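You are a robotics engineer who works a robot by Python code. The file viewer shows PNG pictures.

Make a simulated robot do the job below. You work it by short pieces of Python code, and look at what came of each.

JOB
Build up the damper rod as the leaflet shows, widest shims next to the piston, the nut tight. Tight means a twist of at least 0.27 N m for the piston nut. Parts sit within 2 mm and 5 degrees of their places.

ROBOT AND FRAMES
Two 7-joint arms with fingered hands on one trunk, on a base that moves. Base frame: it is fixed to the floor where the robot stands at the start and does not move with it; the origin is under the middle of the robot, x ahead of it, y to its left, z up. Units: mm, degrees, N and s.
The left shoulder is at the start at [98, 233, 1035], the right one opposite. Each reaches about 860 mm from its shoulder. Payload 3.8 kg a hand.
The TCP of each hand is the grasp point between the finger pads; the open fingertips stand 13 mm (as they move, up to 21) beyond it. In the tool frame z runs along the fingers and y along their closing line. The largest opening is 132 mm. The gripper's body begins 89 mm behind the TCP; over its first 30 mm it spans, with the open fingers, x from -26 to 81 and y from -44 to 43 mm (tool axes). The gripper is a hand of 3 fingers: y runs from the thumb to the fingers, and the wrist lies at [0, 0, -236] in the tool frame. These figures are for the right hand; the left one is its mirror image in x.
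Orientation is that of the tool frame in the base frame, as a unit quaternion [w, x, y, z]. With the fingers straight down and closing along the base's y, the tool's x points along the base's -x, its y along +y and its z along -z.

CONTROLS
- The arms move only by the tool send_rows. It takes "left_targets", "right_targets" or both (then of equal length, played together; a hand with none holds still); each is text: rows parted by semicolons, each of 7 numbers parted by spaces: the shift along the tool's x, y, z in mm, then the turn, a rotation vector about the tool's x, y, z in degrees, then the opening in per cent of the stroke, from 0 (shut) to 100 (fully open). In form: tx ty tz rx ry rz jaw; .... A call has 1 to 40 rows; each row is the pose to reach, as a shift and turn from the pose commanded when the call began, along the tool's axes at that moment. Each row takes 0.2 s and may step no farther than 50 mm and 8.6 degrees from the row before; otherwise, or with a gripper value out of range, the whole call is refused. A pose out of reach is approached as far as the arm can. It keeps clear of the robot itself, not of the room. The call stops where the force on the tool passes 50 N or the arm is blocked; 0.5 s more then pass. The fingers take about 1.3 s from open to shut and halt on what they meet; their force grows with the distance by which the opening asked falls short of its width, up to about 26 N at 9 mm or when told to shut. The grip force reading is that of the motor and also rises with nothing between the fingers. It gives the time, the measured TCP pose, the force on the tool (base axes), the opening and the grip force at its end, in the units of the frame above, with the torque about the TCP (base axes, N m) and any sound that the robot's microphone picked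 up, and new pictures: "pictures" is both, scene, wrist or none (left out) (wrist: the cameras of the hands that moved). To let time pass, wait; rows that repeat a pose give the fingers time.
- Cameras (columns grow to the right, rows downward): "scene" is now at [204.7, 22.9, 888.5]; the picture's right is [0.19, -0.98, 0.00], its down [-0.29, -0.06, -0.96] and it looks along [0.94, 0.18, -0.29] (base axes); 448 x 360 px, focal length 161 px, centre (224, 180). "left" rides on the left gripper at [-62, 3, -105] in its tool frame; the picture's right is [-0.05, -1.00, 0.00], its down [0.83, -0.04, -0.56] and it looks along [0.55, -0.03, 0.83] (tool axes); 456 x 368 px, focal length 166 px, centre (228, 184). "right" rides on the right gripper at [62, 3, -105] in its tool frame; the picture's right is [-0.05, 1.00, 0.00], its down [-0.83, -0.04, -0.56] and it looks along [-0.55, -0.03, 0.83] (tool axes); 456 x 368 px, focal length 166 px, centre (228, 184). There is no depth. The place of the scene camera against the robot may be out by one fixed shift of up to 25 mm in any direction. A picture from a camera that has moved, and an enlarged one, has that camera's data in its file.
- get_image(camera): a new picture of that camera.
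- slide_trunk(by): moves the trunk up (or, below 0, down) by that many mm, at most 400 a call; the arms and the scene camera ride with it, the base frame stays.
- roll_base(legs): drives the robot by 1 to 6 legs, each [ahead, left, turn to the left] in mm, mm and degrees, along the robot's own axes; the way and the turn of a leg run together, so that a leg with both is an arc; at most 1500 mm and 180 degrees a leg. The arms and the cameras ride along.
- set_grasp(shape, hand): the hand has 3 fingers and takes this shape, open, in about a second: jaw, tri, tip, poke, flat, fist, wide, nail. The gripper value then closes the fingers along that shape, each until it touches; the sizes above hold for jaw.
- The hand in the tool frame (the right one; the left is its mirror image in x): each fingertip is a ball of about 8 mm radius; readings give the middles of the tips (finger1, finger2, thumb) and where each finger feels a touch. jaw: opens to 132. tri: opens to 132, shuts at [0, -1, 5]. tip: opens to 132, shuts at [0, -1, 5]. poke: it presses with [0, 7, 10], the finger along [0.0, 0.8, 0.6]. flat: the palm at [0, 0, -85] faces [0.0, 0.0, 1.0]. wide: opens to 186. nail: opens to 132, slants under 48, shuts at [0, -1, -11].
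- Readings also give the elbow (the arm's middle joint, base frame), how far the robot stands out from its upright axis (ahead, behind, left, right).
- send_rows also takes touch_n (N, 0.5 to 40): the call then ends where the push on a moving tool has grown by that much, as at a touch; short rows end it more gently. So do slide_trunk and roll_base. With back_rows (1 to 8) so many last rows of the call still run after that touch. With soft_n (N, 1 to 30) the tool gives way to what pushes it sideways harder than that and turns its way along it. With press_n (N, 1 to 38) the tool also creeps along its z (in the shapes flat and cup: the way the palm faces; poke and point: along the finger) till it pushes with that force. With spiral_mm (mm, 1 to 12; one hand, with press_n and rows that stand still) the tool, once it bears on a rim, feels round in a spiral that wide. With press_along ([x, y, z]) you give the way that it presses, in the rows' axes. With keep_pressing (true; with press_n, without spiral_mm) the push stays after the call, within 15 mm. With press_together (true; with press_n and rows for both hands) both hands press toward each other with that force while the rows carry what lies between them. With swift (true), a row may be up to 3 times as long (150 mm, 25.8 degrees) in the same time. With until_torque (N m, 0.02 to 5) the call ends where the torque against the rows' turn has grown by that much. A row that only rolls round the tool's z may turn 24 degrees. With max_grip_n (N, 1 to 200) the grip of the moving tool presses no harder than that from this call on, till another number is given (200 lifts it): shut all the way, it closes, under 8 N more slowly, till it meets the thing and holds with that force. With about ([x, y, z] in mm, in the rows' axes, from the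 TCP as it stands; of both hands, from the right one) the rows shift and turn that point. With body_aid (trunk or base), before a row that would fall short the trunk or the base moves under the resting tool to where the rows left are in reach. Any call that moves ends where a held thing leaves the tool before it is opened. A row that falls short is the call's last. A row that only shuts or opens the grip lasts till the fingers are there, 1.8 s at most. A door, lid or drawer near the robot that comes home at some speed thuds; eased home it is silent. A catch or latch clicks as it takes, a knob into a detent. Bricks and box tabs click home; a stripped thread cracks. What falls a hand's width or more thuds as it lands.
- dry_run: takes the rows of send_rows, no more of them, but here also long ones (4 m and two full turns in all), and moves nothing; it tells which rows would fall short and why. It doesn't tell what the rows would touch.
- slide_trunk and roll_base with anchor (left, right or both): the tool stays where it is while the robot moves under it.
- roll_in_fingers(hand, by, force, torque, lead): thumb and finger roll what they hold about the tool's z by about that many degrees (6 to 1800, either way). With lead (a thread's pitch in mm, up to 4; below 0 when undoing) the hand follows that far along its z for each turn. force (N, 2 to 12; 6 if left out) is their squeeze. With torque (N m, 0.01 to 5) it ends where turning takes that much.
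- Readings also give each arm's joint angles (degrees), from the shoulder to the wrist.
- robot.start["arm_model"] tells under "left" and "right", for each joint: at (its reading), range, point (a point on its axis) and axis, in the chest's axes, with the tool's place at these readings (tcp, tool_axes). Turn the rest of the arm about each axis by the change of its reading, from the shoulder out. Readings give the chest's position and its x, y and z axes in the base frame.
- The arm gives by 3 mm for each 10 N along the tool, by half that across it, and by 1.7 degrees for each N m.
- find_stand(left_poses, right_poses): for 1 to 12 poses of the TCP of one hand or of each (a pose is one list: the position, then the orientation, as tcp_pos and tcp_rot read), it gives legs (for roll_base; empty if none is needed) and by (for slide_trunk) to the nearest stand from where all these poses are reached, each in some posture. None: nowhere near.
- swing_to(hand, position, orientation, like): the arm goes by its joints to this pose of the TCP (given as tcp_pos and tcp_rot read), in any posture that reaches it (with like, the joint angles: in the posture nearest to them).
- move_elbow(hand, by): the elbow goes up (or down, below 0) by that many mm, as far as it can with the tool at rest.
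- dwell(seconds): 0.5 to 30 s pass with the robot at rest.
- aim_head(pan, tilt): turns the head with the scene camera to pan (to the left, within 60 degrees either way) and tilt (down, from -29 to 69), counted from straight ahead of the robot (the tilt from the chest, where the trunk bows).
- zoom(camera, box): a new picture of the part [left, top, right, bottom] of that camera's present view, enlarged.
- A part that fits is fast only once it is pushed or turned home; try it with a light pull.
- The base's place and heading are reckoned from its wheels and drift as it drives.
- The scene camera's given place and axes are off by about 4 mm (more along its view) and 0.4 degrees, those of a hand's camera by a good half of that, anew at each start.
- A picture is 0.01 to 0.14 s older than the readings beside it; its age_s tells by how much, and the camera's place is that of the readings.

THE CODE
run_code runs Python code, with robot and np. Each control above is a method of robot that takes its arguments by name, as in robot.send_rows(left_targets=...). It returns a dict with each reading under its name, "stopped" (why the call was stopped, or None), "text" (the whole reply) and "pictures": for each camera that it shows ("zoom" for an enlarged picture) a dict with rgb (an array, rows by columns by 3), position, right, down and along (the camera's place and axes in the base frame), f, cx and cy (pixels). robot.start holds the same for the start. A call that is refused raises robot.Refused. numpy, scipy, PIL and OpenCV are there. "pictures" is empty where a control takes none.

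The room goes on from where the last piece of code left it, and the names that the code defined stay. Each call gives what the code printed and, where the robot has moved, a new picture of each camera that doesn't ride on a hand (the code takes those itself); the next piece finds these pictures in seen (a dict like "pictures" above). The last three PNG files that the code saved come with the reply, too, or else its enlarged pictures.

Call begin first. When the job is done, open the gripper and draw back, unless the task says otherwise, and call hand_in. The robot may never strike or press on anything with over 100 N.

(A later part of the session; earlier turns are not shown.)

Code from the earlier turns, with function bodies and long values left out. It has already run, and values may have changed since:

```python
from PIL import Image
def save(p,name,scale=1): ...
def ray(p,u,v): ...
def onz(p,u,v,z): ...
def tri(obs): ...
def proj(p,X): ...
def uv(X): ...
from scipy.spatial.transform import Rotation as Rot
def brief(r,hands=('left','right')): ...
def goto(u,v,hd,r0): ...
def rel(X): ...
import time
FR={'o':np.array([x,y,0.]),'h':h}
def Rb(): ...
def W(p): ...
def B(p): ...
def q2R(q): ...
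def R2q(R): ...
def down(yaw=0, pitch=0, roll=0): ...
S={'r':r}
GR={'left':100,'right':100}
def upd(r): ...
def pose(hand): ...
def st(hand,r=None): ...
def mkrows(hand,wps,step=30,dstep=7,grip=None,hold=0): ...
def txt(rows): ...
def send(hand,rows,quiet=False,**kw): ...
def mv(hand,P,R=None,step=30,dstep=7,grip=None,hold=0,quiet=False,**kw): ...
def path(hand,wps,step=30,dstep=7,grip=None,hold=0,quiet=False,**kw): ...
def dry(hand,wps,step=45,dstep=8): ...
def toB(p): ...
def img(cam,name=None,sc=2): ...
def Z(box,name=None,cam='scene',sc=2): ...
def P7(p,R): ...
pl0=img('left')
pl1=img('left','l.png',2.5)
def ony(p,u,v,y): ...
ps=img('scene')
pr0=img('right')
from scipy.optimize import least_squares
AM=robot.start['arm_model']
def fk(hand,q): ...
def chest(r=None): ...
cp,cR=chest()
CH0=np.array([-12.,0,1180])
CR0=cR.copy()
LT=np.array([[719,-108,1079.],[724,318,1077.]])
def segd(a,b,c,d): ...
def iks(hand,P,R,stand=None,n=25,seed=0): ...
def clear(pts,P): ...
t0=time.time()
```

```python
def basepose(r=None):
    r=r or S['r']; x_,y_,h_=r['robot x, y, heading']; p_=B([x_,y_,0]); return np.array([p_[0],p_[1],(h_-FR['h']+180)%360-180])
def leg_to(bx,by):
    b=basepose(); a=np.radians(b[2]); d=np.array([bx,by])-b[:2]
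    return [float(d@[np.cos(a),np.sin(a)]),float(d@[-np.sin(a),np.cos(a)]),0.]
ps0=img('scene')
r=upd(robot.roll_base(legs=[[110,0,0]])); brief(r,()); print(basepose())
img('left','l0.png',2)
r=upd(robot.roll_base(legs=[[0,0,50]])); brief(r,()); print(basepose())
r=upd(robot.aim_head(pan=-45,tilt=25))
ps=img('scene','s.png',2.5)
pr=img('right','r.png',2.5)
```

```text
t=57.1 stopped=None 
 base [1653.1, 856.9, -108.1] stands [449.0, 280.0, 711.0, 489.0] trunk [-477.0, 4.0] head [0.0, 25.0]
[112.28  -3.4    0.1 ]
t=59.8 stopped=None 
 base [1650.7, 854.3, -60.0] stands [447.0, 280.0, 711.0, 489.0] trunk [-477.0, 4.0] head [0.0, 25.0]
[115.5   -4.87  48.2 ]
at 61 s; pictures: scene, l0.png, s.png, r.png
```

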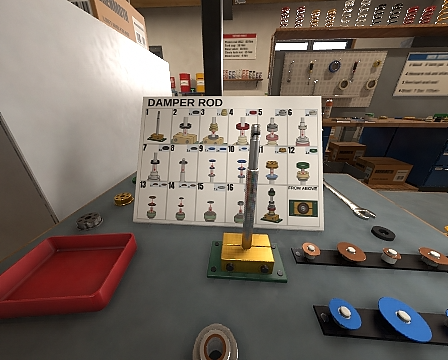

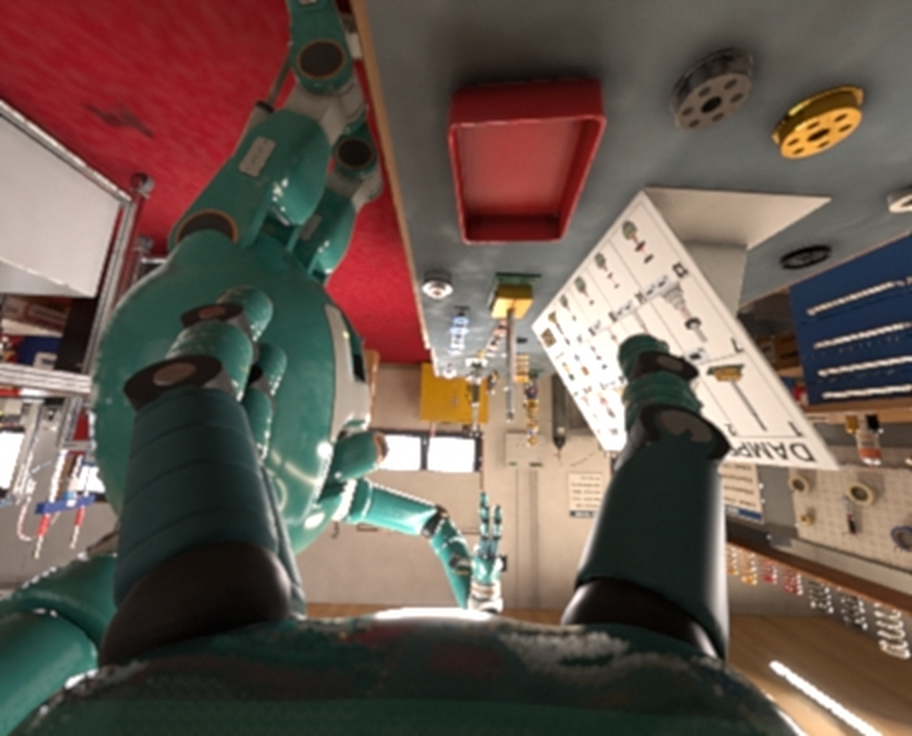

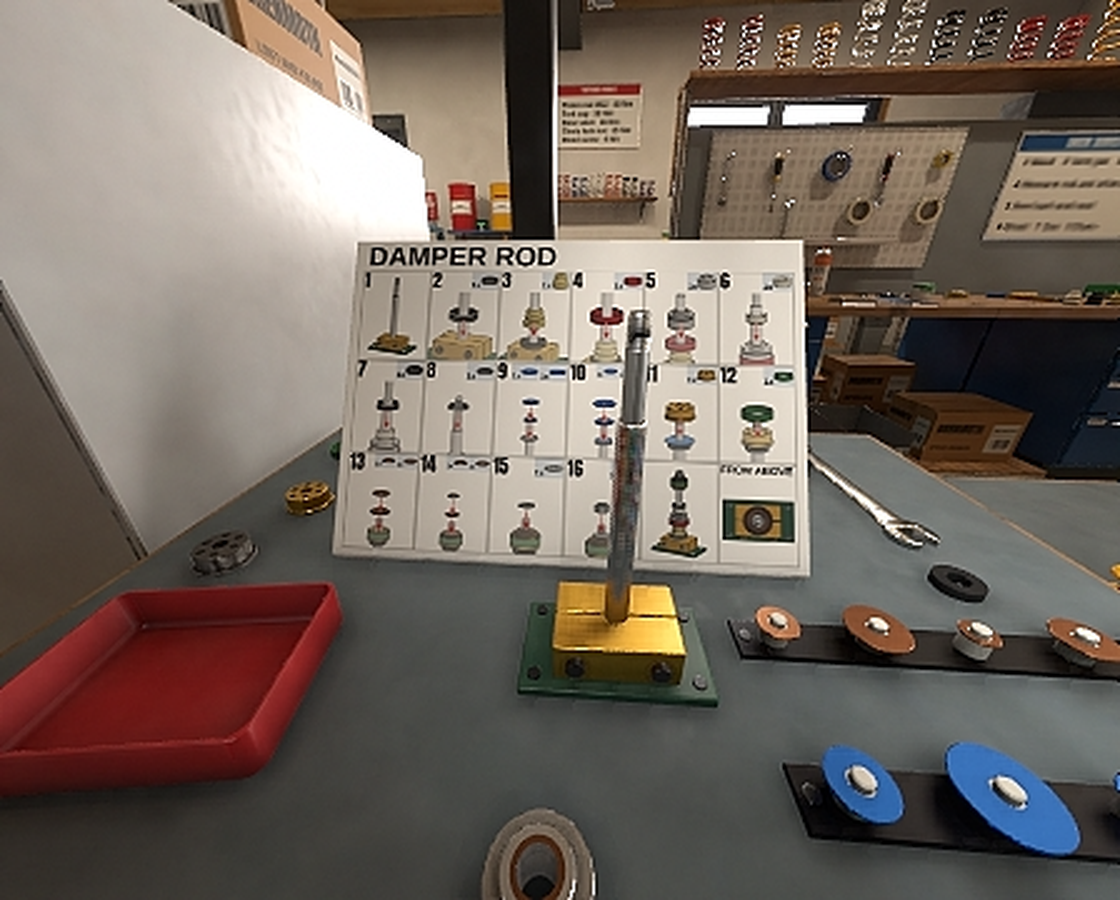

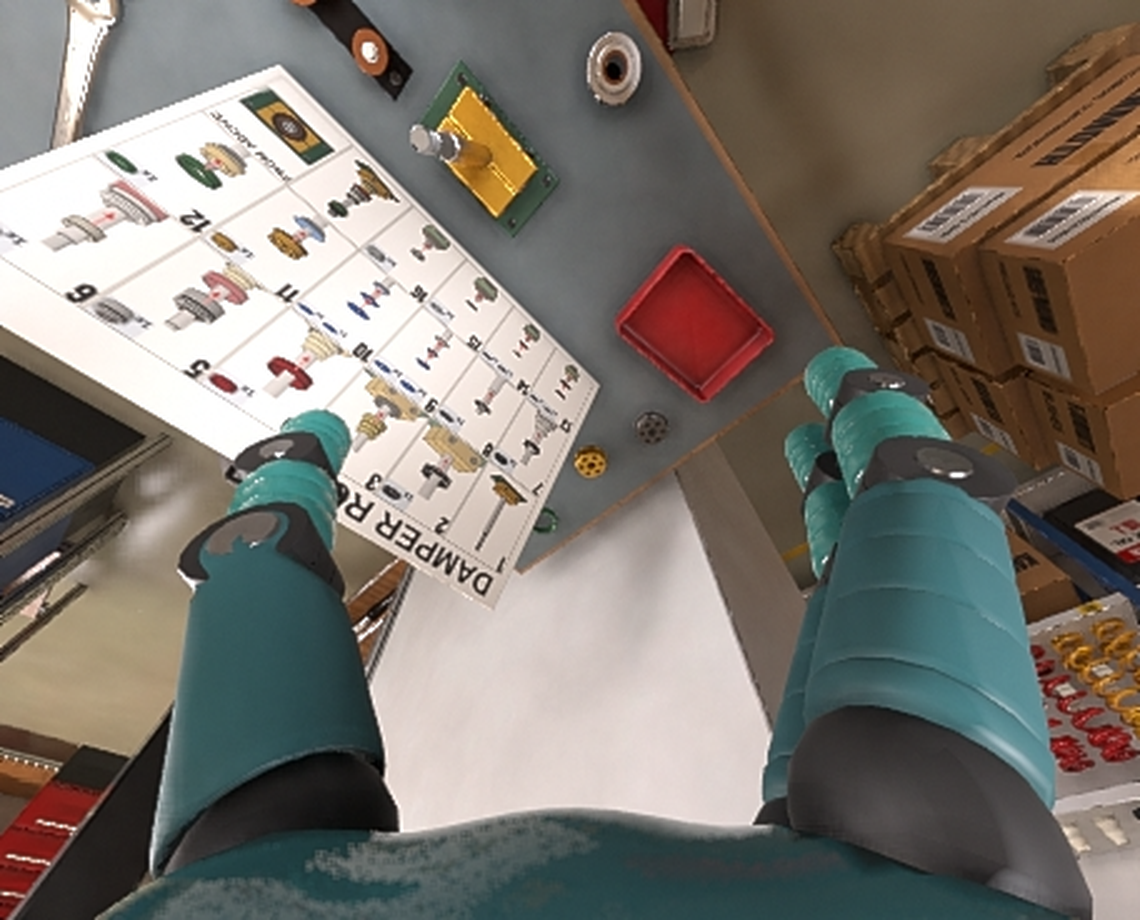

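```python
st('right')
tg=[((810,-20,1170),down(70,0,0))]
rr=dry('right',tg)
if 'every row is in reach' in rr['text']:
    r=path('right',tg); print(B(r['right_elbow']))
    pr1=img('right','r.png',2.5); img('scene','s.png',2)
```

```text
right t=61.3 p=[ 512.76  175.75 1198.9 ] yaw=48.4 z=[0.004, 0.001, -1.0] F=[0.07 0.44 0.3 ] T=[-0.01  0.01 -0.01] w=131.9 gf=0.1 J=[103.2, 62.1, -51.0, 100.2, 112.1, -115.3, -21.2] stop=None
every row is in reach
right fingertips at the last pose, as now bent (base frame): [[1455.0, 265.0, 1164.0], [1474.0, 250.0, 1164.0], [1372.0, 140.0, 1165.0]]
right t=64.2 p=[ 813.61  -20.82 1168.4 ] yaw=70.0 z=[-0.006, 0.0, -1.0] F=[0.29 0.41 0.7 ] T=[0.01 0.01 0.  ] w=131.9 gf=0.0 J=[100.4, 87.3, -70.6, 63.3, 98.9, -110.6, -111.4] stop=None
[ 608.84 -207.73 1298.1 ]
at 64 s; pictures: scene, r.png, s.png
```

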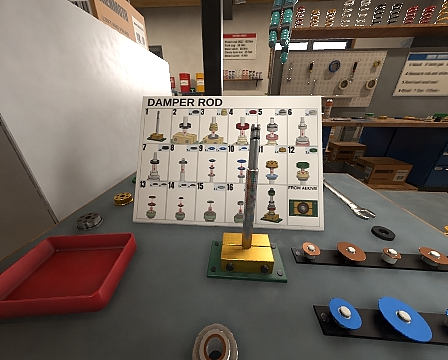

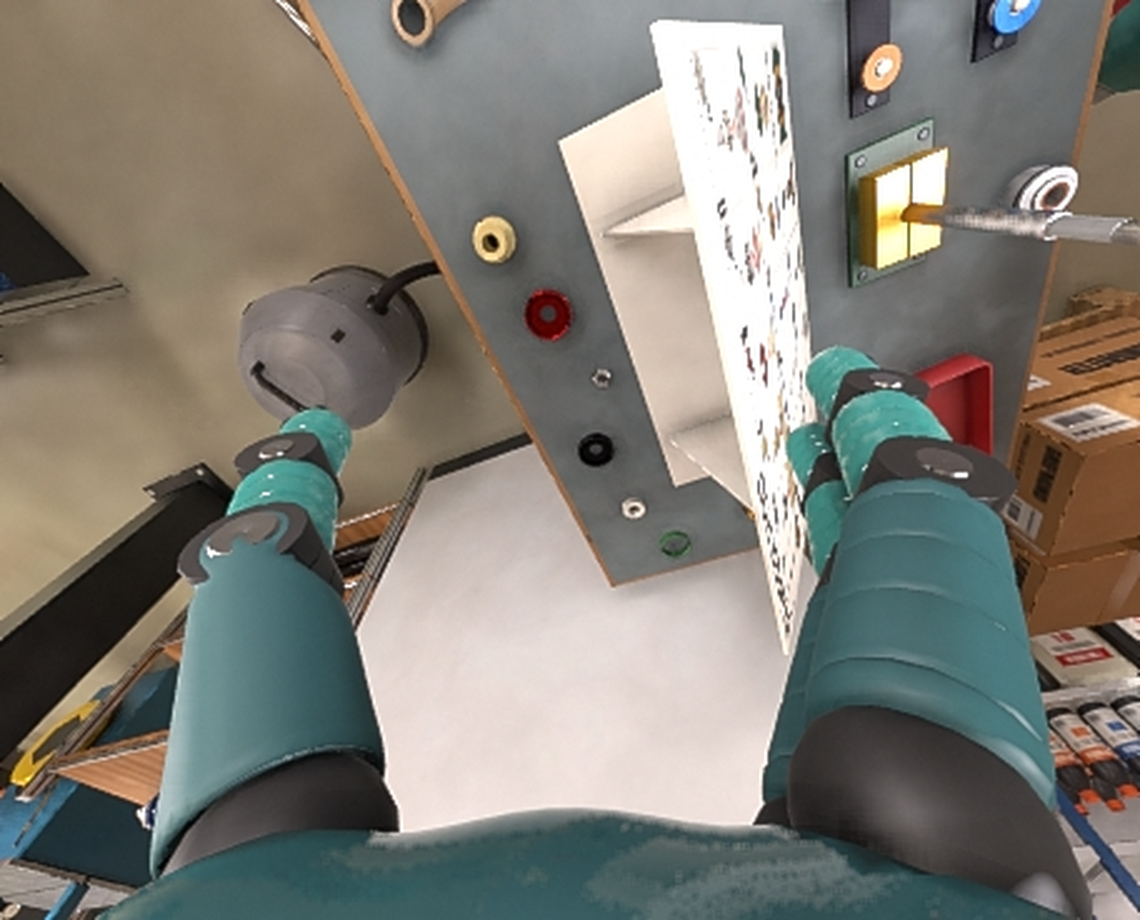

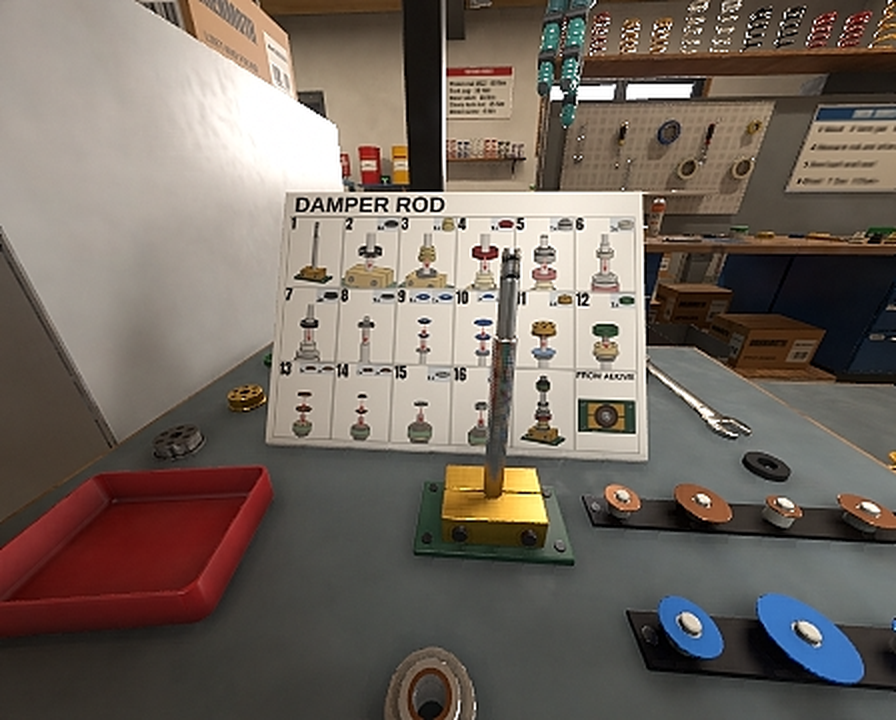

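```python
z1=Z([175,75,265,165],'z1.png','right',2.5)
z2=Z([215,155,295,235],'z2.png','right',2.5)
for n,(u,v,z) in dict(bump=(492,241,835),red=(548,315,810),nut=(601,378,813),cup=(595,450,810),white=(633,509,815),green=(675,544,812),c=(613,586,807),lb1=(559,140,808),lb2=(676,487,808),wall=(530,444,0),wall2=(428,478,0)).items():
    print(n,onz(pr1,u/2.5,v/2.5,z))
print(tri([(pr1,652/2.5,22/2.5),(ps,803/2.5,240/2.5)]))
print(tri([(pr1,787/2.5,653/2.5),(ps,358/2.5,241/2.5),(pr,494/2.5,609/2.5)]))
print(tri([(pr1,782/2.5,26/2.5),(ps,809/2.5,575/2.5),(pr,281/2.5,65/2.5)]))
print(tri([(pr1,932/2.5,118/2.5),(ps,718/2.5,700/2.5),(pr,461/2.5,60/2.5)]))
```

```text
bump [873.14 -65.46 835.  ]
red [856.34  22.01 810.  ]
nut [828.28 111.47 813.  ]
cup [871.08 204.44 810.  ]
white [855.52 316.81 815.  ]
green [817.9  412.12 812.  ]
c [940.61 473.22 807.  ]
lb1 [ 784.73 -112.03  808.  ]
lb2 [788.08 307.77 808.  ]
wall [1220.81  585.08    0.  ]
wall2 [1643.92  571.15    0.  ]
(array([ 743.42, -114.69, 1076.38]), array([5.76, 5.76]))
(array([ 743.22,  310.14, 1071.44]), array([6.2 , 6.75, 2.59]))
(array([ 590.13, -111.92,  807.18]), array([3.09, 7.84, 4.93]))
(array([474.74,  -1.95, 803.28]), array([2.67, 6.51, 3.89]))
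at 64 s; pictures: z1.png, z2.png
```

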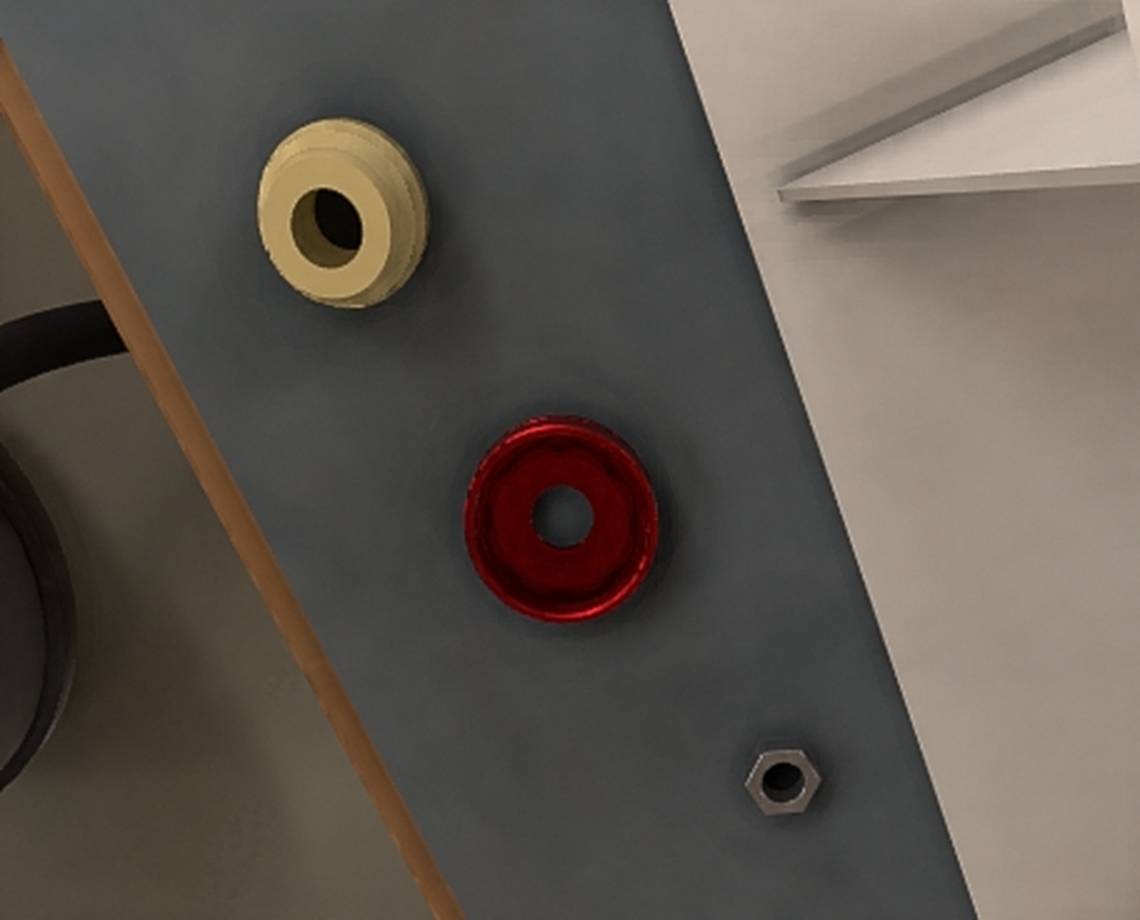

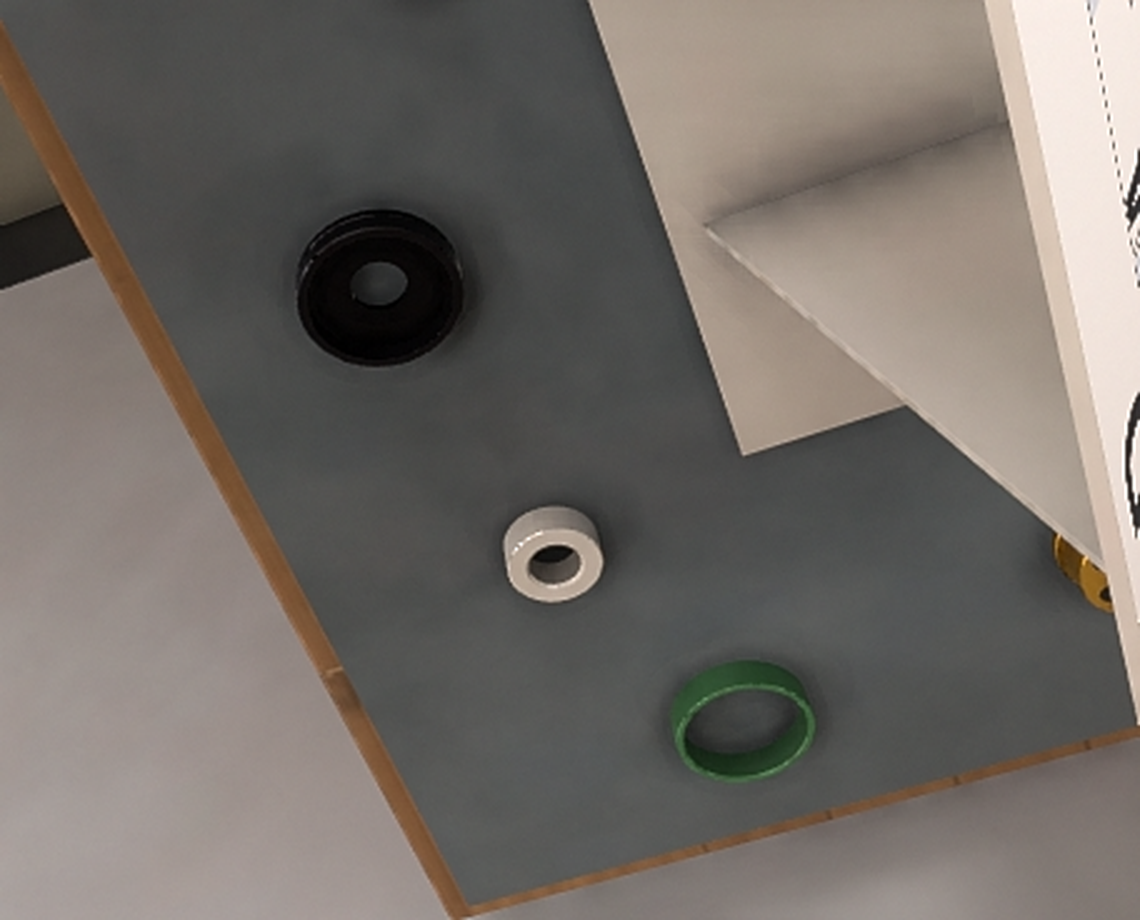

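```python
r=upd(robot.aim_head(pan=-45,tilt=-25))
pu=img('scene')
from PIL import ImageDraw
def draw(p,pts,name,sc=2.5,rad=None):
    im=Image.fromarray(np.asarray(p['rgb']).astype('uint8')); im=im.resize((int(im.width*sc),int(im.height*sc)),Image.LANCZOS); d=ImageDraw.Draw(im)
    for i,X in enumerate(pts):
        u,v=proj(p,X)*sc; zz=(np.array(X)-p['position'])@p['along']
        if zz<=0: continue
        q=3 if rad is None else rad[i]*p['f']/zz*sc
        d.ellipse([u-q,v-q,u+q,v+q],outline=(255,0,255)); d.point([u,v],fill=(255,255,0))
    im.save(name)
def armpts(hand):
    cp,cR=chest(); return cp+fk(hand,S['r'][hand+'_joint angles'])[2]@cR.T
def tips(hand):
    p_,R_=pose(hand); return p_+np.array(S['r'][hand+'_fingertips'])@R_.T
A=armpts('right'); print(A)
draw(pu,list(A[3:])+[(A[4]+A[5])/2]+list(tips('right')),'s.png',2.5,[40]*5+[8]*3)
```

```text
[[ 246.59 -114.55 1176.52]
 [ 308.16 -138.46 1196.44]
 [ 396.06 -167.96 1224.01]
 [ 608.07 -209.05 1295.69]
 [ 687.72 -162.31 1333.34]
 [ 812.42  -19.59 1404.3 ]
 [ 812.41  -19.62 1349.3 ]]
at 65 s; pictures: scene, s.png
```

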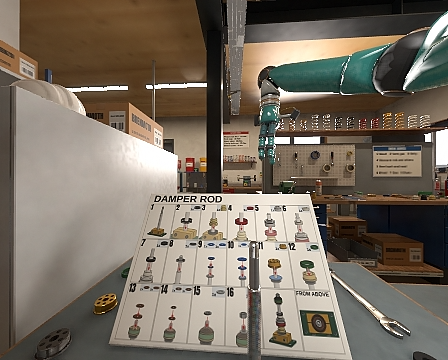

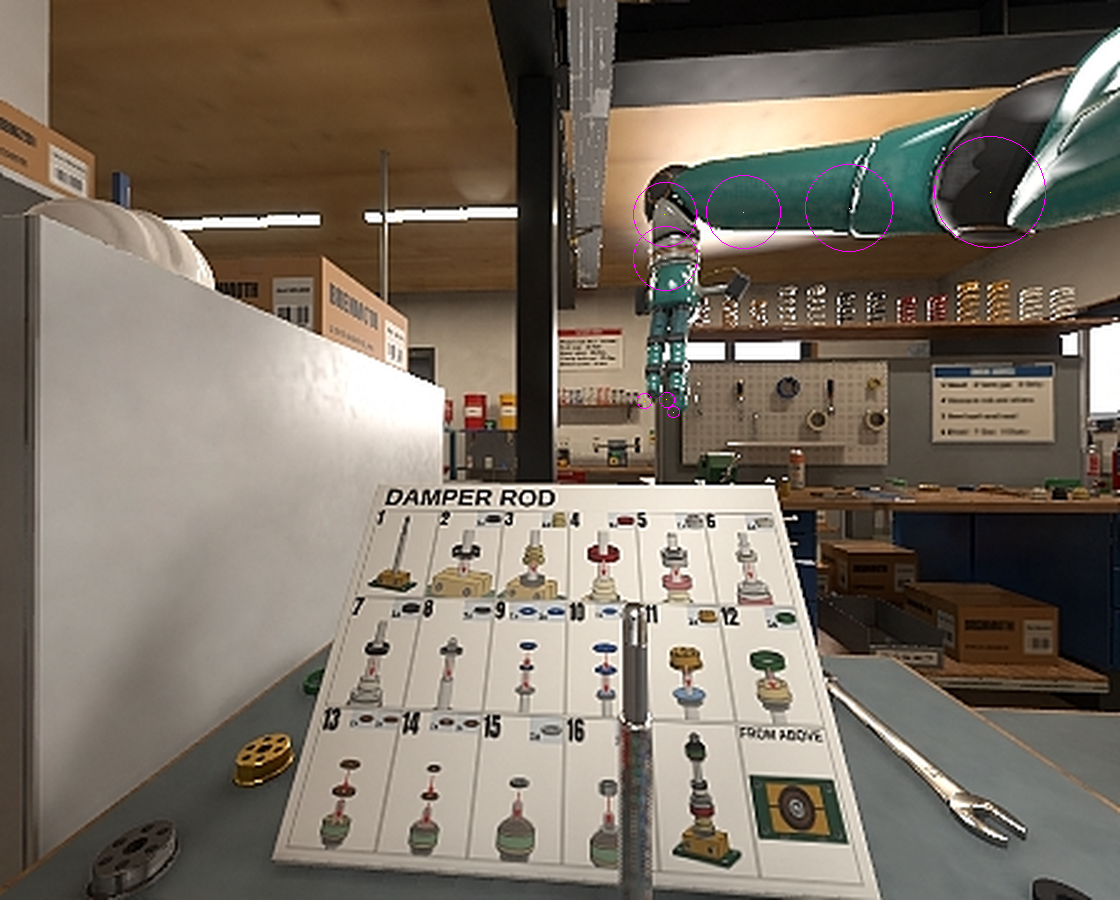

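```python
TT={}
ims=[]
for shp in ['jaw','tri','tip','nail']:
    r=upd(robot.set_grasp(shape=shp,hand='right')); TT[shp]=[]
    for g in [100,60,45,35,25,15,8,0]:
        r=upd(robot.send_rows(right_targets=f'0 0 0 0 0 0 {g}')); GR['right']=g
        TT[shp].append((g,r['right_grip_width'],r['right_fingertips']))
        print(shp,g,r['right_grip_width'],r['right_fingertips'],r['right_finger_force'])
        if g==25:
            a=img('right')['rgb']; b=Z([240,95,310,170])['rgb']
            ims.append((a,b))
def sheet(arrs,name,cols=2,sc=1.5):
    H=max(a.shape[0] for a in arrs);Wd=max(a.shape[1] for a in arrs); rows=(len(arrs)+cols-1)//cols
    im=np.zeros((H*rows,Wd*cols,3),'uint8')
    for i,a in enumerate(arrs): im[(i//cols)*H:(i//cols)*H+a.shape[0],(i%cols)*Wd:(i%cols)*Wd+a.shape[1]]=a
    Image.fromarray(im).resize((int(Wd*cols*sc),int(H*rows*sc)),Image.LANCZOS).save(name)
sheet([np.asarray(a) for a,b in ims],'a.png'); sheet([np.asarray(b) for a,b in ims],'b.png')
```

```text
jaw 100 131.9 [[12.1, 73.9, 4.7], [-11.9, 73.4, 4.8], [-0.6, -75.3, 4.1]] 0.0
jaw 60 77.3 [[12.5, 44.7, 6.0], [-12.5, 44.8, 6.2], [0.1, -47.8, 4.7]] 0.1
jaw 45 58.9 [[12.4, 37.9, 4.7], [-12.1, 38.1, 4.4], [0.1, -37.6, 4.9]] 0.0
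jaw 35 44.5 [[12.3, 30.1, 5.2], [-11.9, 30.8, 5.3], [0.5, -30.1, 2.3]] 0.0
jaw 25 32.0 [[11.9, 23.8, 4.8], [-11.9, 23.5, 5.3], [-0.4, -25.1, 3.8]] 0.1
jaw 15 19.4 [[12.1, 15.8, 5.0], [-11.8, 16.3, 4.8], [-0.2, -18.6, 3.2]] 0.0
jaw 8 9.4 [[11.9, 11.8, 4.5], [-11.2, 11.7, 5.5], [0.1, -12.7, 2.8]] 0.1
jaw 0 0.3 [[11.5, 3.4, 2.9], [-11.9, 3.2, 3.5], [0.6, -3.2, 1.9]] 26.3
tri 100 132.0 [[12.1, 73.9, 5.0], [-12.3, 73.4, 5.2], [0.6, -76.1, 3.7]] 0.1
tri 60 77.6 [[11.6, 46.9, 4.6], [-11.5, 46.8, 5.5], [0.2, -47.8, 3.6]] 0.0
tri 45 57.5 [[11.5, 36.8, 4.9], [-11.7, 37.4, 5.3], [-0.8, -37.9, 3.6]] 0.0
tri 35 45.3 [[12.3, 30.5, 6.0], [-11.9, 31.6, 6.2], [-0.2, -32.2, 3.7]] 0.1
tri 25 30.8 [[11.9, 24.4, 7.1], [-12.7, 24.3, 6.2], [0.1, -25.0, 4.0]] 0.1
tri 15 19.3 [[12.5, 16.8, 4.2], [-12.3, 17.3, 4.9], [-0.7, -19.0, 4.8]] 0.0
tri 8 10.9 [[13.0, 10.9, 4.2], [-11.8, 10.2, 4.5], [0.5, -12.2, 2.8]] 0.0
tri 0 0.0 [[11.9, 2.9, 3.7], [-12.0, 4.2, 4.2], [0.0, -3.7, 2.1]] 25.9
tip 100 132.0 [[12.5, 74.3, 4.8], [-12.3, 73.5, 4.8], [0.3, -74.4, 3.7]] 0.1
tip 60 79.1 [[12.3, 46.8, 5.6], [-12.2, 47.0, 4.9], [0.3, -49.2, 4.9]] 0.1
tip 45 56.4 [[11.8, 36.2, 4.6], [-12.2, 36.3, 5.0], [0.1, -37.4, 3.7]] 0.0
tip 35 45.8 [[12.3, 29.8, 5.1], [-12.5, 30.0, 4.8], [-0.2, -32.7, 3.7]] 0.0
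tip 25 30.2 [[11.7, 22.6, 4.9], [-13.3, 23.2, 5.1], [0.1, -22.8, 3.0]] 0.0
tip 15 20.3 [[11.8, 17.9, 4.9], [-11.7, 17.8, 4.8], [-0.1, -19.1, 4.3]] 0.0
tip 8 11.1 [[12.4, 11.2, 4.1], [-11.9, 10.8, 4.5], [0.1, -12.2, 3.2]] 0.1
tip 0 0.2 [[11.9, 2.8, 4.2], [-12.2, 2.7, 4.5], [0.4, -4.6, 0.7]] 25.9
nail 100 131.8 [[11.7, 73.8, 5.8], [-12.5, 73.9, 5.8], [-0.4, -75.0, 4.3]] 0.0
nail 60 77.8 [[11.8, 45.4, 5.3], [-11.8, 45.0, 4.7], [-0.1, -48.8, 4.7]] 0.1
nail 45 60.8 [[11.9, 33.6, -2.0], [-12.8, 34.3, -1.9], [0.2, -33.5, -2.4]] 0.1
nail 35 48.0 [[12.0, 30.6, -10.9], [-12.6, 31.1, -11.0], [0.3, -31.8, -11.2]] 0.0
nail 25 30.6 [[11.1, 24.1, -10.8], [-11.5, 24.0, -11.0], [-0.2, -25.2, -12.3]] 0.1
nail 15 19.0 [[11.8, 16.9, -10.3], [-11.9, 17.0, -10.9], [-0.4, -18.8, -11.8]] 0.1
nail 8 10.4 [[11.7, 12.7, -11.7], [-12.3, 11.6, -12.1], [-0.5, -13.3, -13.1]] 0.1
nail 0 0.2 [[12.5, 1.7, -13.7], [-11.9, 1.8, -13.9], [0.1, -3.1, -14.7]] 26.5
at 105 s; pictures: scene, a.png, b.png
```

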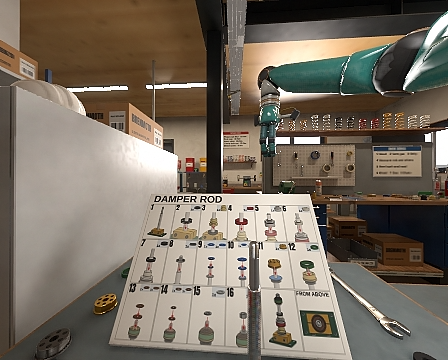

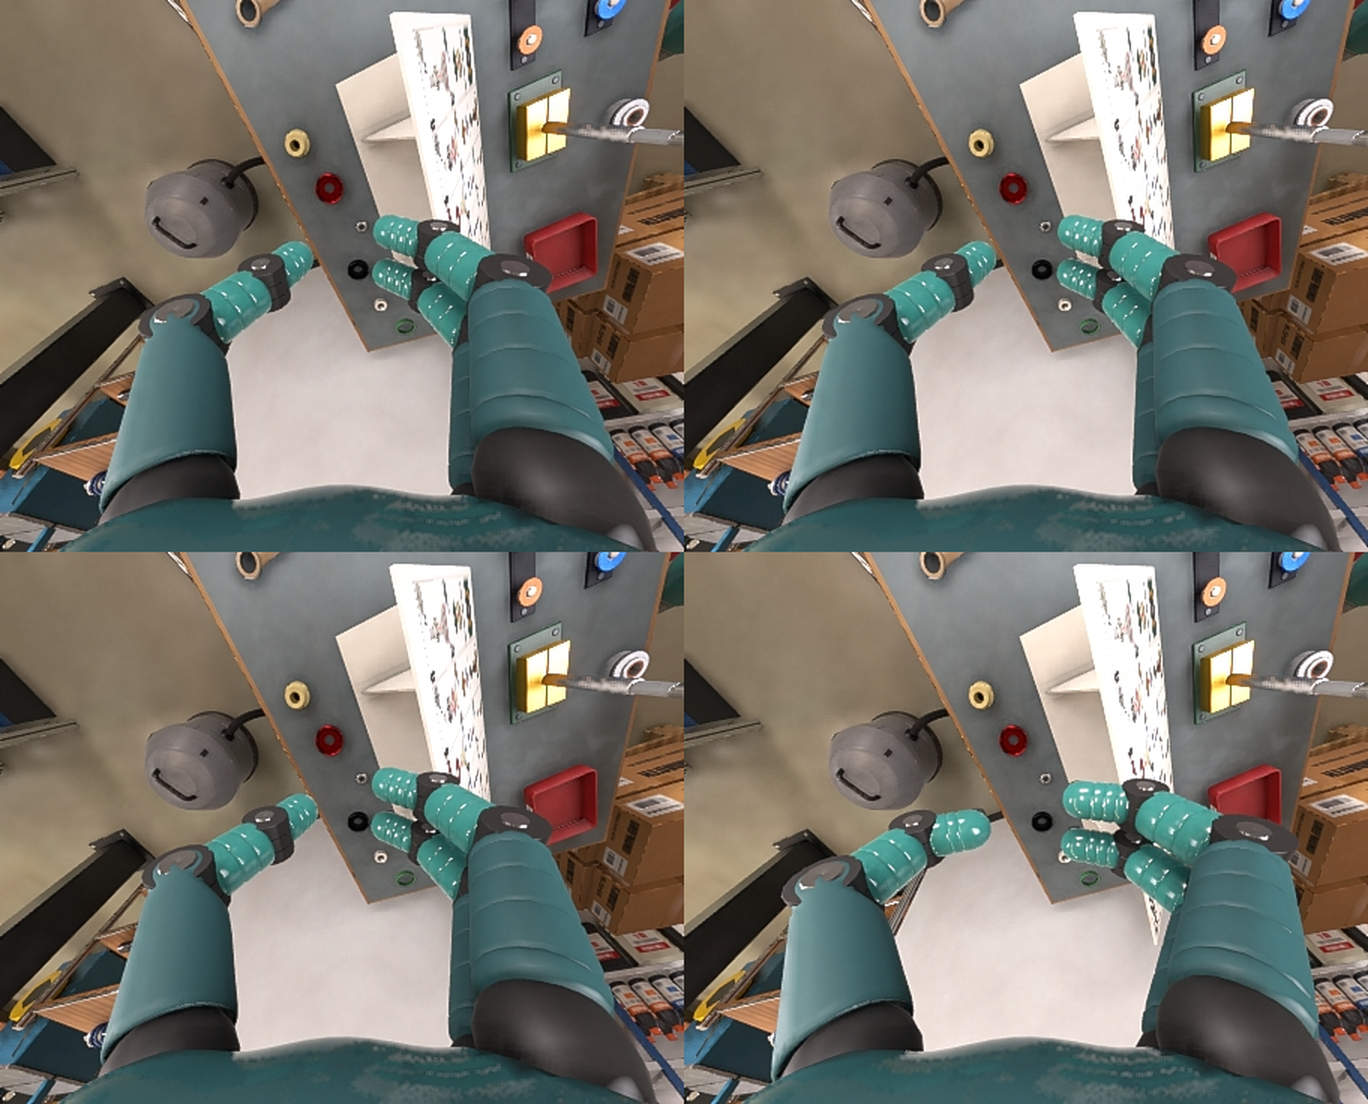

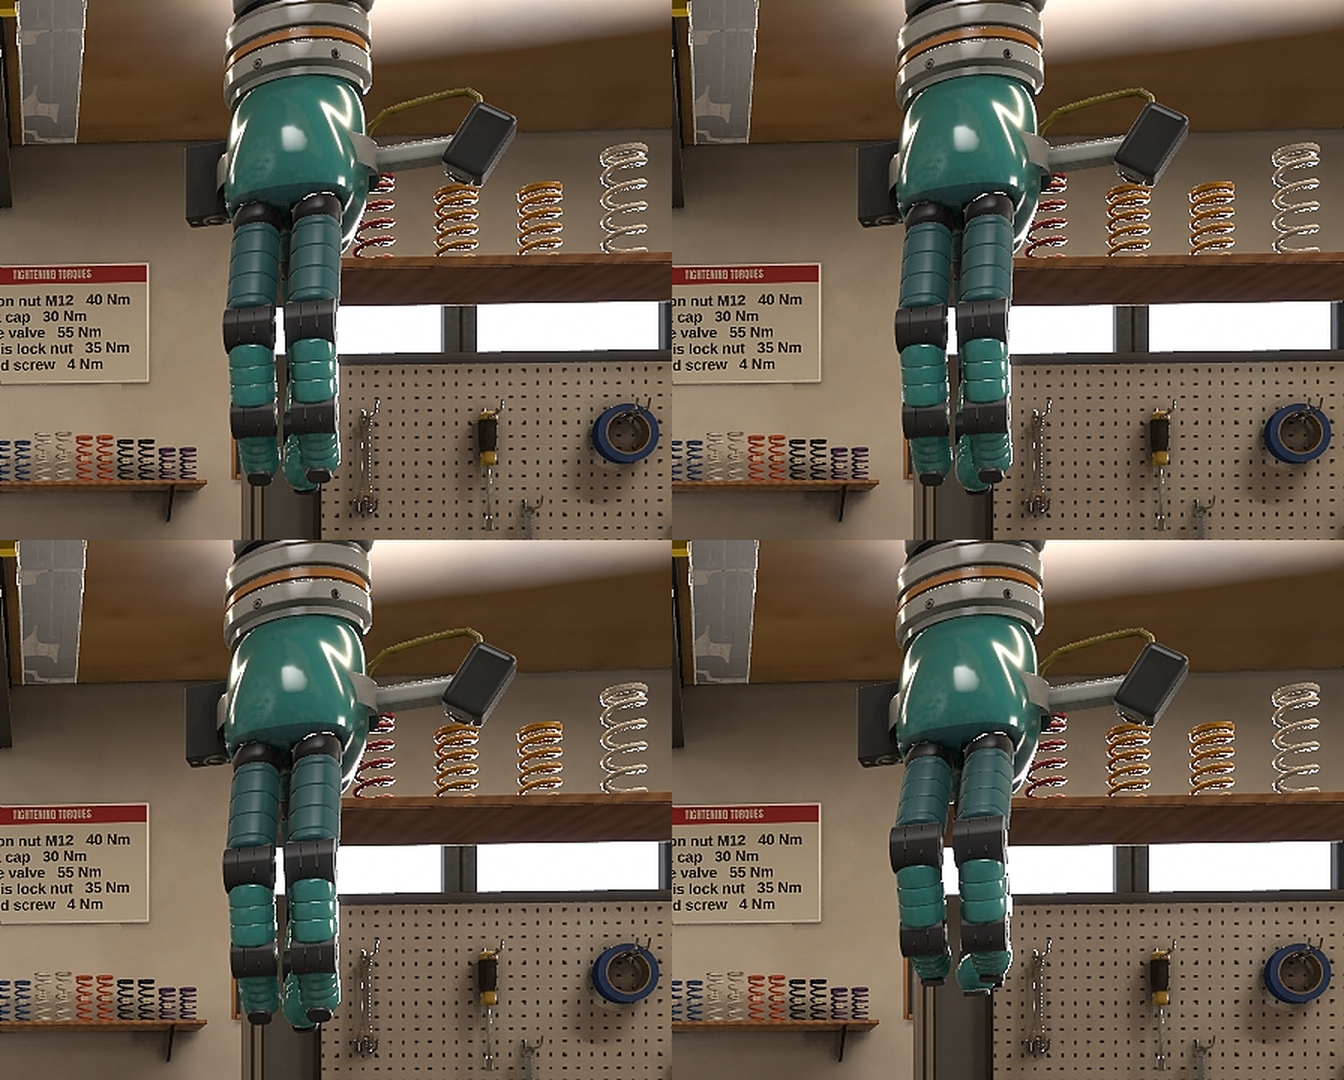

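```python
r=upd(robot.set_grasp(shape='jaw',hand='right')); GR['right']=100
tg=[((600,-300,1170),down(70,0,10)),((400,-480,1100),down(80,0,30)),((345,-520,1000),down(90,0,40))]
rr=dry('right',tg)
if 'every row is in reach' in rr['text']:
    r=path('right',tg); print(B(r['right_elbow']))
    pq=img('right','r.png',2.5)
```

```text
right hand would fall short: row 8, 9, 10, 11, 12, 13, 14, 15, 16, 17, 18 (row 8: joint 2, 6 at its end (1 is at the shoulder); short by 29.0 mm and 1.0 degrees; another posture of the arm reaches the last pose; with body_aid the robot looks for a place from which the rows are in reach)
right fingertips at the last pose, as now bent (base frame): [[1109.0, 871.0, 987.0], [1127.0, 865.0, 1002.0], [1071.0, 730.0, 996.0]]
at 106 s; pictures: scene
```

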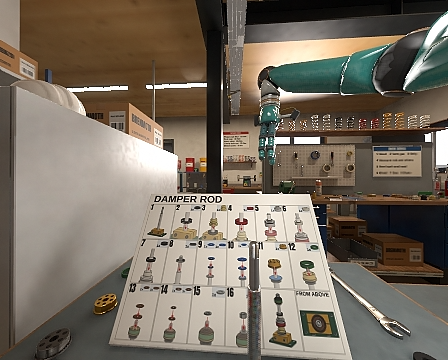

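```python
st('left')
tg=[((200,500,1020),down(110,0,-30)),((335,400,980),down(90,0,-20))]
rr=dry('left',tg)
if 'every row is in reach' in rr['text']:
    r=path('left',tg); print(B(r['left_elbow']))
    pq=img('left','r.png',2.5)
```

```text
left t=105.4 p=[ -48.16  539.65 1017.9 ] yaw=138.2 z=[0.526, -0.471, -0.708] F=[ 1.14  0.06 -0.7 ] T=[ 0.02 -0.   -0.01] w=132.0 gf=0.0 J=[68.1, 113.6, -86.3, 86.4, -23.6, 85.2, -26.6] stop=None
every row is in reach
left fingertips at the last pose, as now bent (base frame): [[2000.0, 588.0, 972.0], [1978.0, 595.0, 980.0], [1943.0, 450.0, 977.0]]
left t=109.1 p=[335.58 400.55 979.8 ] yaw=90.2 z=[0.003, -0.341, -0.94] F=[ 1.29 -0.42 -0.2 ] T=[0.01 0.01 0.  ] w=132.0 gf=0.1 J=[92.8, 52.0, -77.7, 87.8, -64.6, 83.2, 4.9] stop=None
[  40.26  486.51 1223.2 ]
at 109 s; pictures: scene, r.png
```

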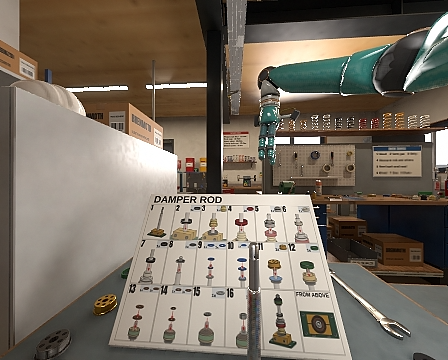

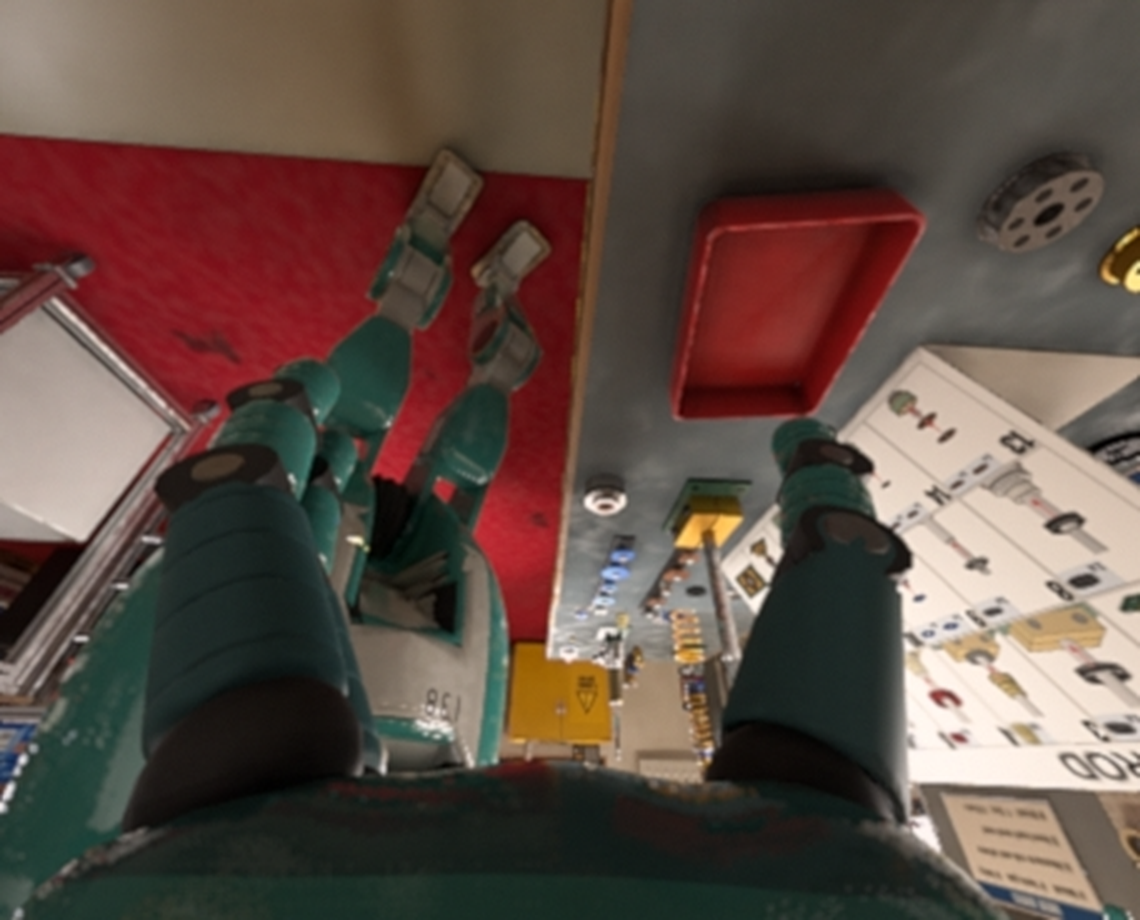

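```python
for n,(u,v,yy) in dict(hip=(474,535,-40),hip2=(490,565,-20),belly=(507,620,0),thigh=(508,420,-40),knee=(542,355,0),edge=(565,490,100)).items():
    print(n,ony(pq,u/2.5,v/2.5,yy))
LT=np.array([[746,-115,1076.],[746,313,1073.]])
def rodr(a,th):
    K=np.array([[0,-a[2],a[1]],[a[2],0,-a[0]],[-a[1],a[0],0]]); return np.eye(3)+np.sin(th)*K+(1-np.cos(th))*K@K
MD={hd:(np.array(AM[hd]['point']),np.array([np.array(a)/np.linalg.norm(a) for a in AM[hd]['axis']]),np.array(AM[hd]['at']),np.array(AM[hd]['tcp']),np.array(AM[hd]['tool_axes']).T,np.array(AM[hd]['range'])) for hd in AM}
def fkJ(hand,q):
    Pt,Ax,at,tcp,TA,rg=MD[hand]; R=np.eye(3); t=np.zeros(3); pts=np.zeros((7,3)); axs=np.zeros((7,3))
    for i in range(7):
        pts[i]=R@Pt[i]+t; axs[i]=R@Ax[i]
        Ri=rodr(Ax[i],np.radians(q[i]-at[i])); t=t+R@(Pt[i]-Ri@Pt[i]); R=R@Ri
    p_=R@tcp+t; J=np.vstack([np.cross(axs,p_-pts).T,200*axs.T])
    return p_,R@TA,pts,J,axs
def standT(stand):
    if stand is None: return chest()
    Rz=Rot.from_euler('z',stand[2],degrees=True).as_matrix(); return Rz@CH0+[stand[0],stand[1],0], Rz@CR0
def ik(hand,P,R,q0,stand=None,n=40):
    cpos,cRR=standT(stand); Pc=cRR.T@(np.array(P,float)-cpos); Rc=cRR.T@R; q=np.array(q0,float); rg=MD[hand][5]
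    for i in range(n):
        p_,R_,pts,J,_=fkJ(hand,q); e=np.r_[Pc-p_,200*Rot.from_matrix(Rc@R_.T).as_rotvec()]
        if np.linalg.norm(e)<0.3: return q,cpos+pts@cRR.T,J
        dq=J.T@np.linalg.solve(J@J.T+100*np.eye(6),e); dq*=min(1,0.3/np.abs(dq).max())
        q=np.clip(q+np.degrees(dq),rg[:,0],rg[:,1])
    return None
def family(hand,P,R,q0,stand=None):
    s0=ik(hand,P,R,q0,stand,80)
    if s0 is None: return []
    out=[s0[:2]]
    for sg in (1,-1):
        s_=s0; prev=None
        for k in range(25):
            nv=np.linalg.svd(s_[2])[2][-1]
            nv=nv*sg*np.sign(nv[np.argmax(np.abs(nv))]) if prev is None else nv*np.sign(nv@prev)
            prev=nv; s2=ik(hand,P,R,s_[0]+8*nv,stand,15)
            if s2 is None or np.abs(s2[0]-s_[0]).max()<1.5: break
            s_=s2; out.append(s_[:2])
    return out
t0=time.time()
q0=[91,99,-141,74,-44,44,60]
for stand in [(165,-100,50),(165,0,50),(165,0,65),(165,100,65),(165,100,80),(165,200,80)]:
    for P,pt in [((873,-65,828),0),((856,22,818),0),((828,111,818),0),((828,111,818),-8)]:
        o=family('right',P,down(60,pt),q0,stand)
        if not o: print(stand,P,'-'); continue
        o.sort(key=lambda a:-clear(a[1],P))
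        print(stand,P,pt,[(round(clear(a[1],P)),np.round(a[1][3]).tolist()) for a in o[:1]+o[len(o)//2:len(o)//2+1]], np.round(o[0][0]))
print(time.time()-t0)
```

```text
hip [223.31 -40.   798.21]
hip2 [254.2 -20.  849.1]
belly [285.1    0.   922.18]
thigh [248.4  -40.   581.88]
knee [299.79   0.   456.98]
edge [345.11 100.   806.22]
(165, -100, 50) (873, -65, 828) 0 [(92, [681.0, -190.0, 1257.0]), (79, [685.0, -278.0, 1158.0])] [ 102.   67. -147.   67.  -34.   45.   67.]
(165, -100, 50) (856, 22, 818) 0 [(72, [671.0, -127.0, 1236.0]), (51, [688.0, -201.0, 1161.0])] [ 100.   55. -145.   59.  -30.   48.   72.]
(165, -100, 50) (828, 111, 818) 0 [(47, [652.0, -77.0, 1207.0]), (37, [669.0, -120.0, 1158.0])] [  97.   45. -137.   48.  -34.   55.   80.]
(165, -100, 50) (828, 111, 818) -8 [(43, [639.0, -57.0, 1161.0]), (24, [626.0, -72.0, 1078.0])] [  91.   38. -145.   27.  -13.   70.   67.]
(165, 0, 50) (873, -65, 828) 0 [(93, [679.0, -168.0, 1267.0]), (73, [668.0, -249.0, 1182.0])] [ 103.   81. -147.   75.  -43.   43.   63.]
(165, 0, 50) (856, 22, 818) 0 [(80, [682.0, -104.0, 1262.0]), (55, [636.0, -175.0, 1008.0])] [ 103.   69. -147.   73.  -39.   42.   71.]
(165, 0, 50) (828, 111, 818) 0 [(60, [674.0, -50.0, 1254.0]), (48, [640.0, -118.0, 1012.0])] [ 103.   60. -142.   71.  -41.   44.   81.]
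(165, 0, 50) (828, 111, 818) -8 [(74, [674.0, -36.0, 1234.0]), (52, [642.0, -90.0, 1020.0])] [  99.   56. -144.   59.  -25.   54.   68.]
(165, 0, 65) (873, -65, 828) 0 [(95, [688.0, -180.0, 1270.0]), (93, [687.0, -191.0, 1261.0])] [ 103.  108. -147.   84.  -58.   43.   68.]
(165, 0, 65) (856, 22, 818) 0 [(86, [704.0, -116.0, 1272.0]), (78, [702.0, -165.0, 1229.0])] [ 103.   96. -147.   86.  -56.   40.   79.]
(165, 0, 65) (828, 111, 818) 0 [(68, [705.0, -49.0, 1275.0]), (61, [714.0, -124.0, 1199.0])] [ 105.   84. -147.   86.  -54.   39.   89.]
(165, 0, 65) (828, 111, 818) -8 [(89, [706.0, -33.0, 1264.0]), (70, [715.0, -116.0, 1181.0])] [ 101.   81. -147.   76.  -35.   46.   72.]
(165, 100, 65) (873, -65, 828) 0 [(99, [682.0, -52.0, 1294.0]), (95, [674.0, -104.0, 1284.0])] [-48. 122. -25.  81.  -5.  34.  27.]
(165, 100, 65) (856, 22, 818) 0 [(80, [683.0, -96.0, 1268.0]), (80, [683.0, -95.0, 1268.0])] [ 27. 111. -72.  90. -58.  41.  71.]
(165, 100, 65) (828, 111, 818) 0 [(66, [698.0, -44.0, 1274.0]), (63, [695.0, -78.0, 1244.0])] [ 106.  102. -147.   94.  -67.   40.   88.]
(165, 100, 65) (828, 111, 818) -8 [(89, [703.0, -20.0, 1270.0]), (80, [701.0, -69.0, 1229.0])] [ 102.   97. -147.   85.  -46.   46.   71.]
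(165, 100, 80) (873, -65, 828) -
(165, 100, 80) (856, 22, 818) 0 [(90, [701.0, 55.0, 1308.0]), (88, [695.0, 1.0, 1305.0])] [-21. 121. -64.  93.  13.  26.  16.]
(165, 100, 80) (828, 111, 818) 0 [(70, [697.0, 56.0, 1317.0]), (69, [698.0, 18.0, 1307.0])] [ -9. 122. -58. 100. -26.  23.  58.]
(165, 100, 80) (828, 111, 818) -8 [(93, [704.0, 58.0, 1301.0]), (92, [700.0, 95.0, 1303.0])] [-20. 119. -49.  91. -16.  36.  48.]
(165, 200, 80) (873, -65, 828) -
(165, 200, 80) (856, 22, 818) -
(165, 200, 80) (828, 111, 818) 0 [(70, [696.0, 158.0, 1319.0]), (68, [687.0, 96.0, 1318.0])] [-18. 123. -69. 100.  21.  23.   6.]
(165, 200, 80) (828, 111, 818) -8 [(93, [703.0, 150.0, 1303.0]), (92, [699.0, 113.0, 1303.0])] [-20. 119. -66.  91.  10.  35.  17.]
1.1335299015045166
at 109 s; pictures: none, as the robot has not moved
```

```python
def relP(p):
    b=basepose(); return Rot.from_euler('z',b[2],degrees=True).apply(np.array(p,float))+[b[0],b[1],0]
b=basepose()
r=mv('left',relP((380,330,1060)),down(b[2]+30,0,0))
r=mv('right',(760,-60,1170),down(50))
def drive(bx,by,yaw=None,tol=1.5):
    b=basepose()
    if yaw is not None and abs(yaw-b[2])>tol:
        upd(robot.roll_base(legs=[[0,0,float(yaw-b[2])]]))
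    r=upd(robot.roll_base(legs=[leg_to(bx,by)])); print('base',basepose(),'t',r['time'],r['stopped'],r['trunk travel left (down, up)'])
    for l in r['text'].split('\n'):
        if 'bump' in l or 'cut' in l or 'sound' in l: print('  !',l)
    return r
r=drive(140,190,62)
r=drive(175,190)
r=upd(robot.aim_head(pan=-45,tilt=20))
st('right'); print(B(r['right_elbow']))
pr=img('right','r.png',2.5)
```

```text
left t=112.2 p=[ 121.58  497.88 1062.7 ] yaw=77.9 z=[0.0, 0.0, -1.0] F=[ 0.15 -0.79  0.1 ] T=[ 0.03 -0.05 -0.02] w=132.0 gf=0.1 J=[94.5, 92.3, -73.0, 116.3, -72.3, 90.7, -14.8] stop=None
right t=113.4 p=[ 759.34  -59.72 1170.1 ] yaw=49.8 z=[0.0, 0.0, -1.0] F=[-0.98 -0.22  0.6 ] T=[-0.   -0.02  0.02] w=130.7 gf=0.0 J=[97.6, 99.8, -68.4, 83.0, 105.4, -109.9, -82.8] stop=None
base [143.12 192.54  61.8 ] t 116.7 None [-478.0, 4.0]
base [174.69 192.91  61.9 ] t 118.3 None [-478.0, 3.0]
right t=119.5 p=[ 817.42  291.28 1171.3 ] yaw=63.4 z=[-0.0, -0.002, -1.0] F=[-0.22 -0.6   0.5 ] T=[ 0.01  0.   -0.03] w=130.7 gf=0.1 J=[97.6, 99.7, -68.4, 83.0, 105.4, -109.8, -82.8] stop=None
[ 696.25   38.7  1298.2 ]
at 120 s; pictures: scene, r.png
```

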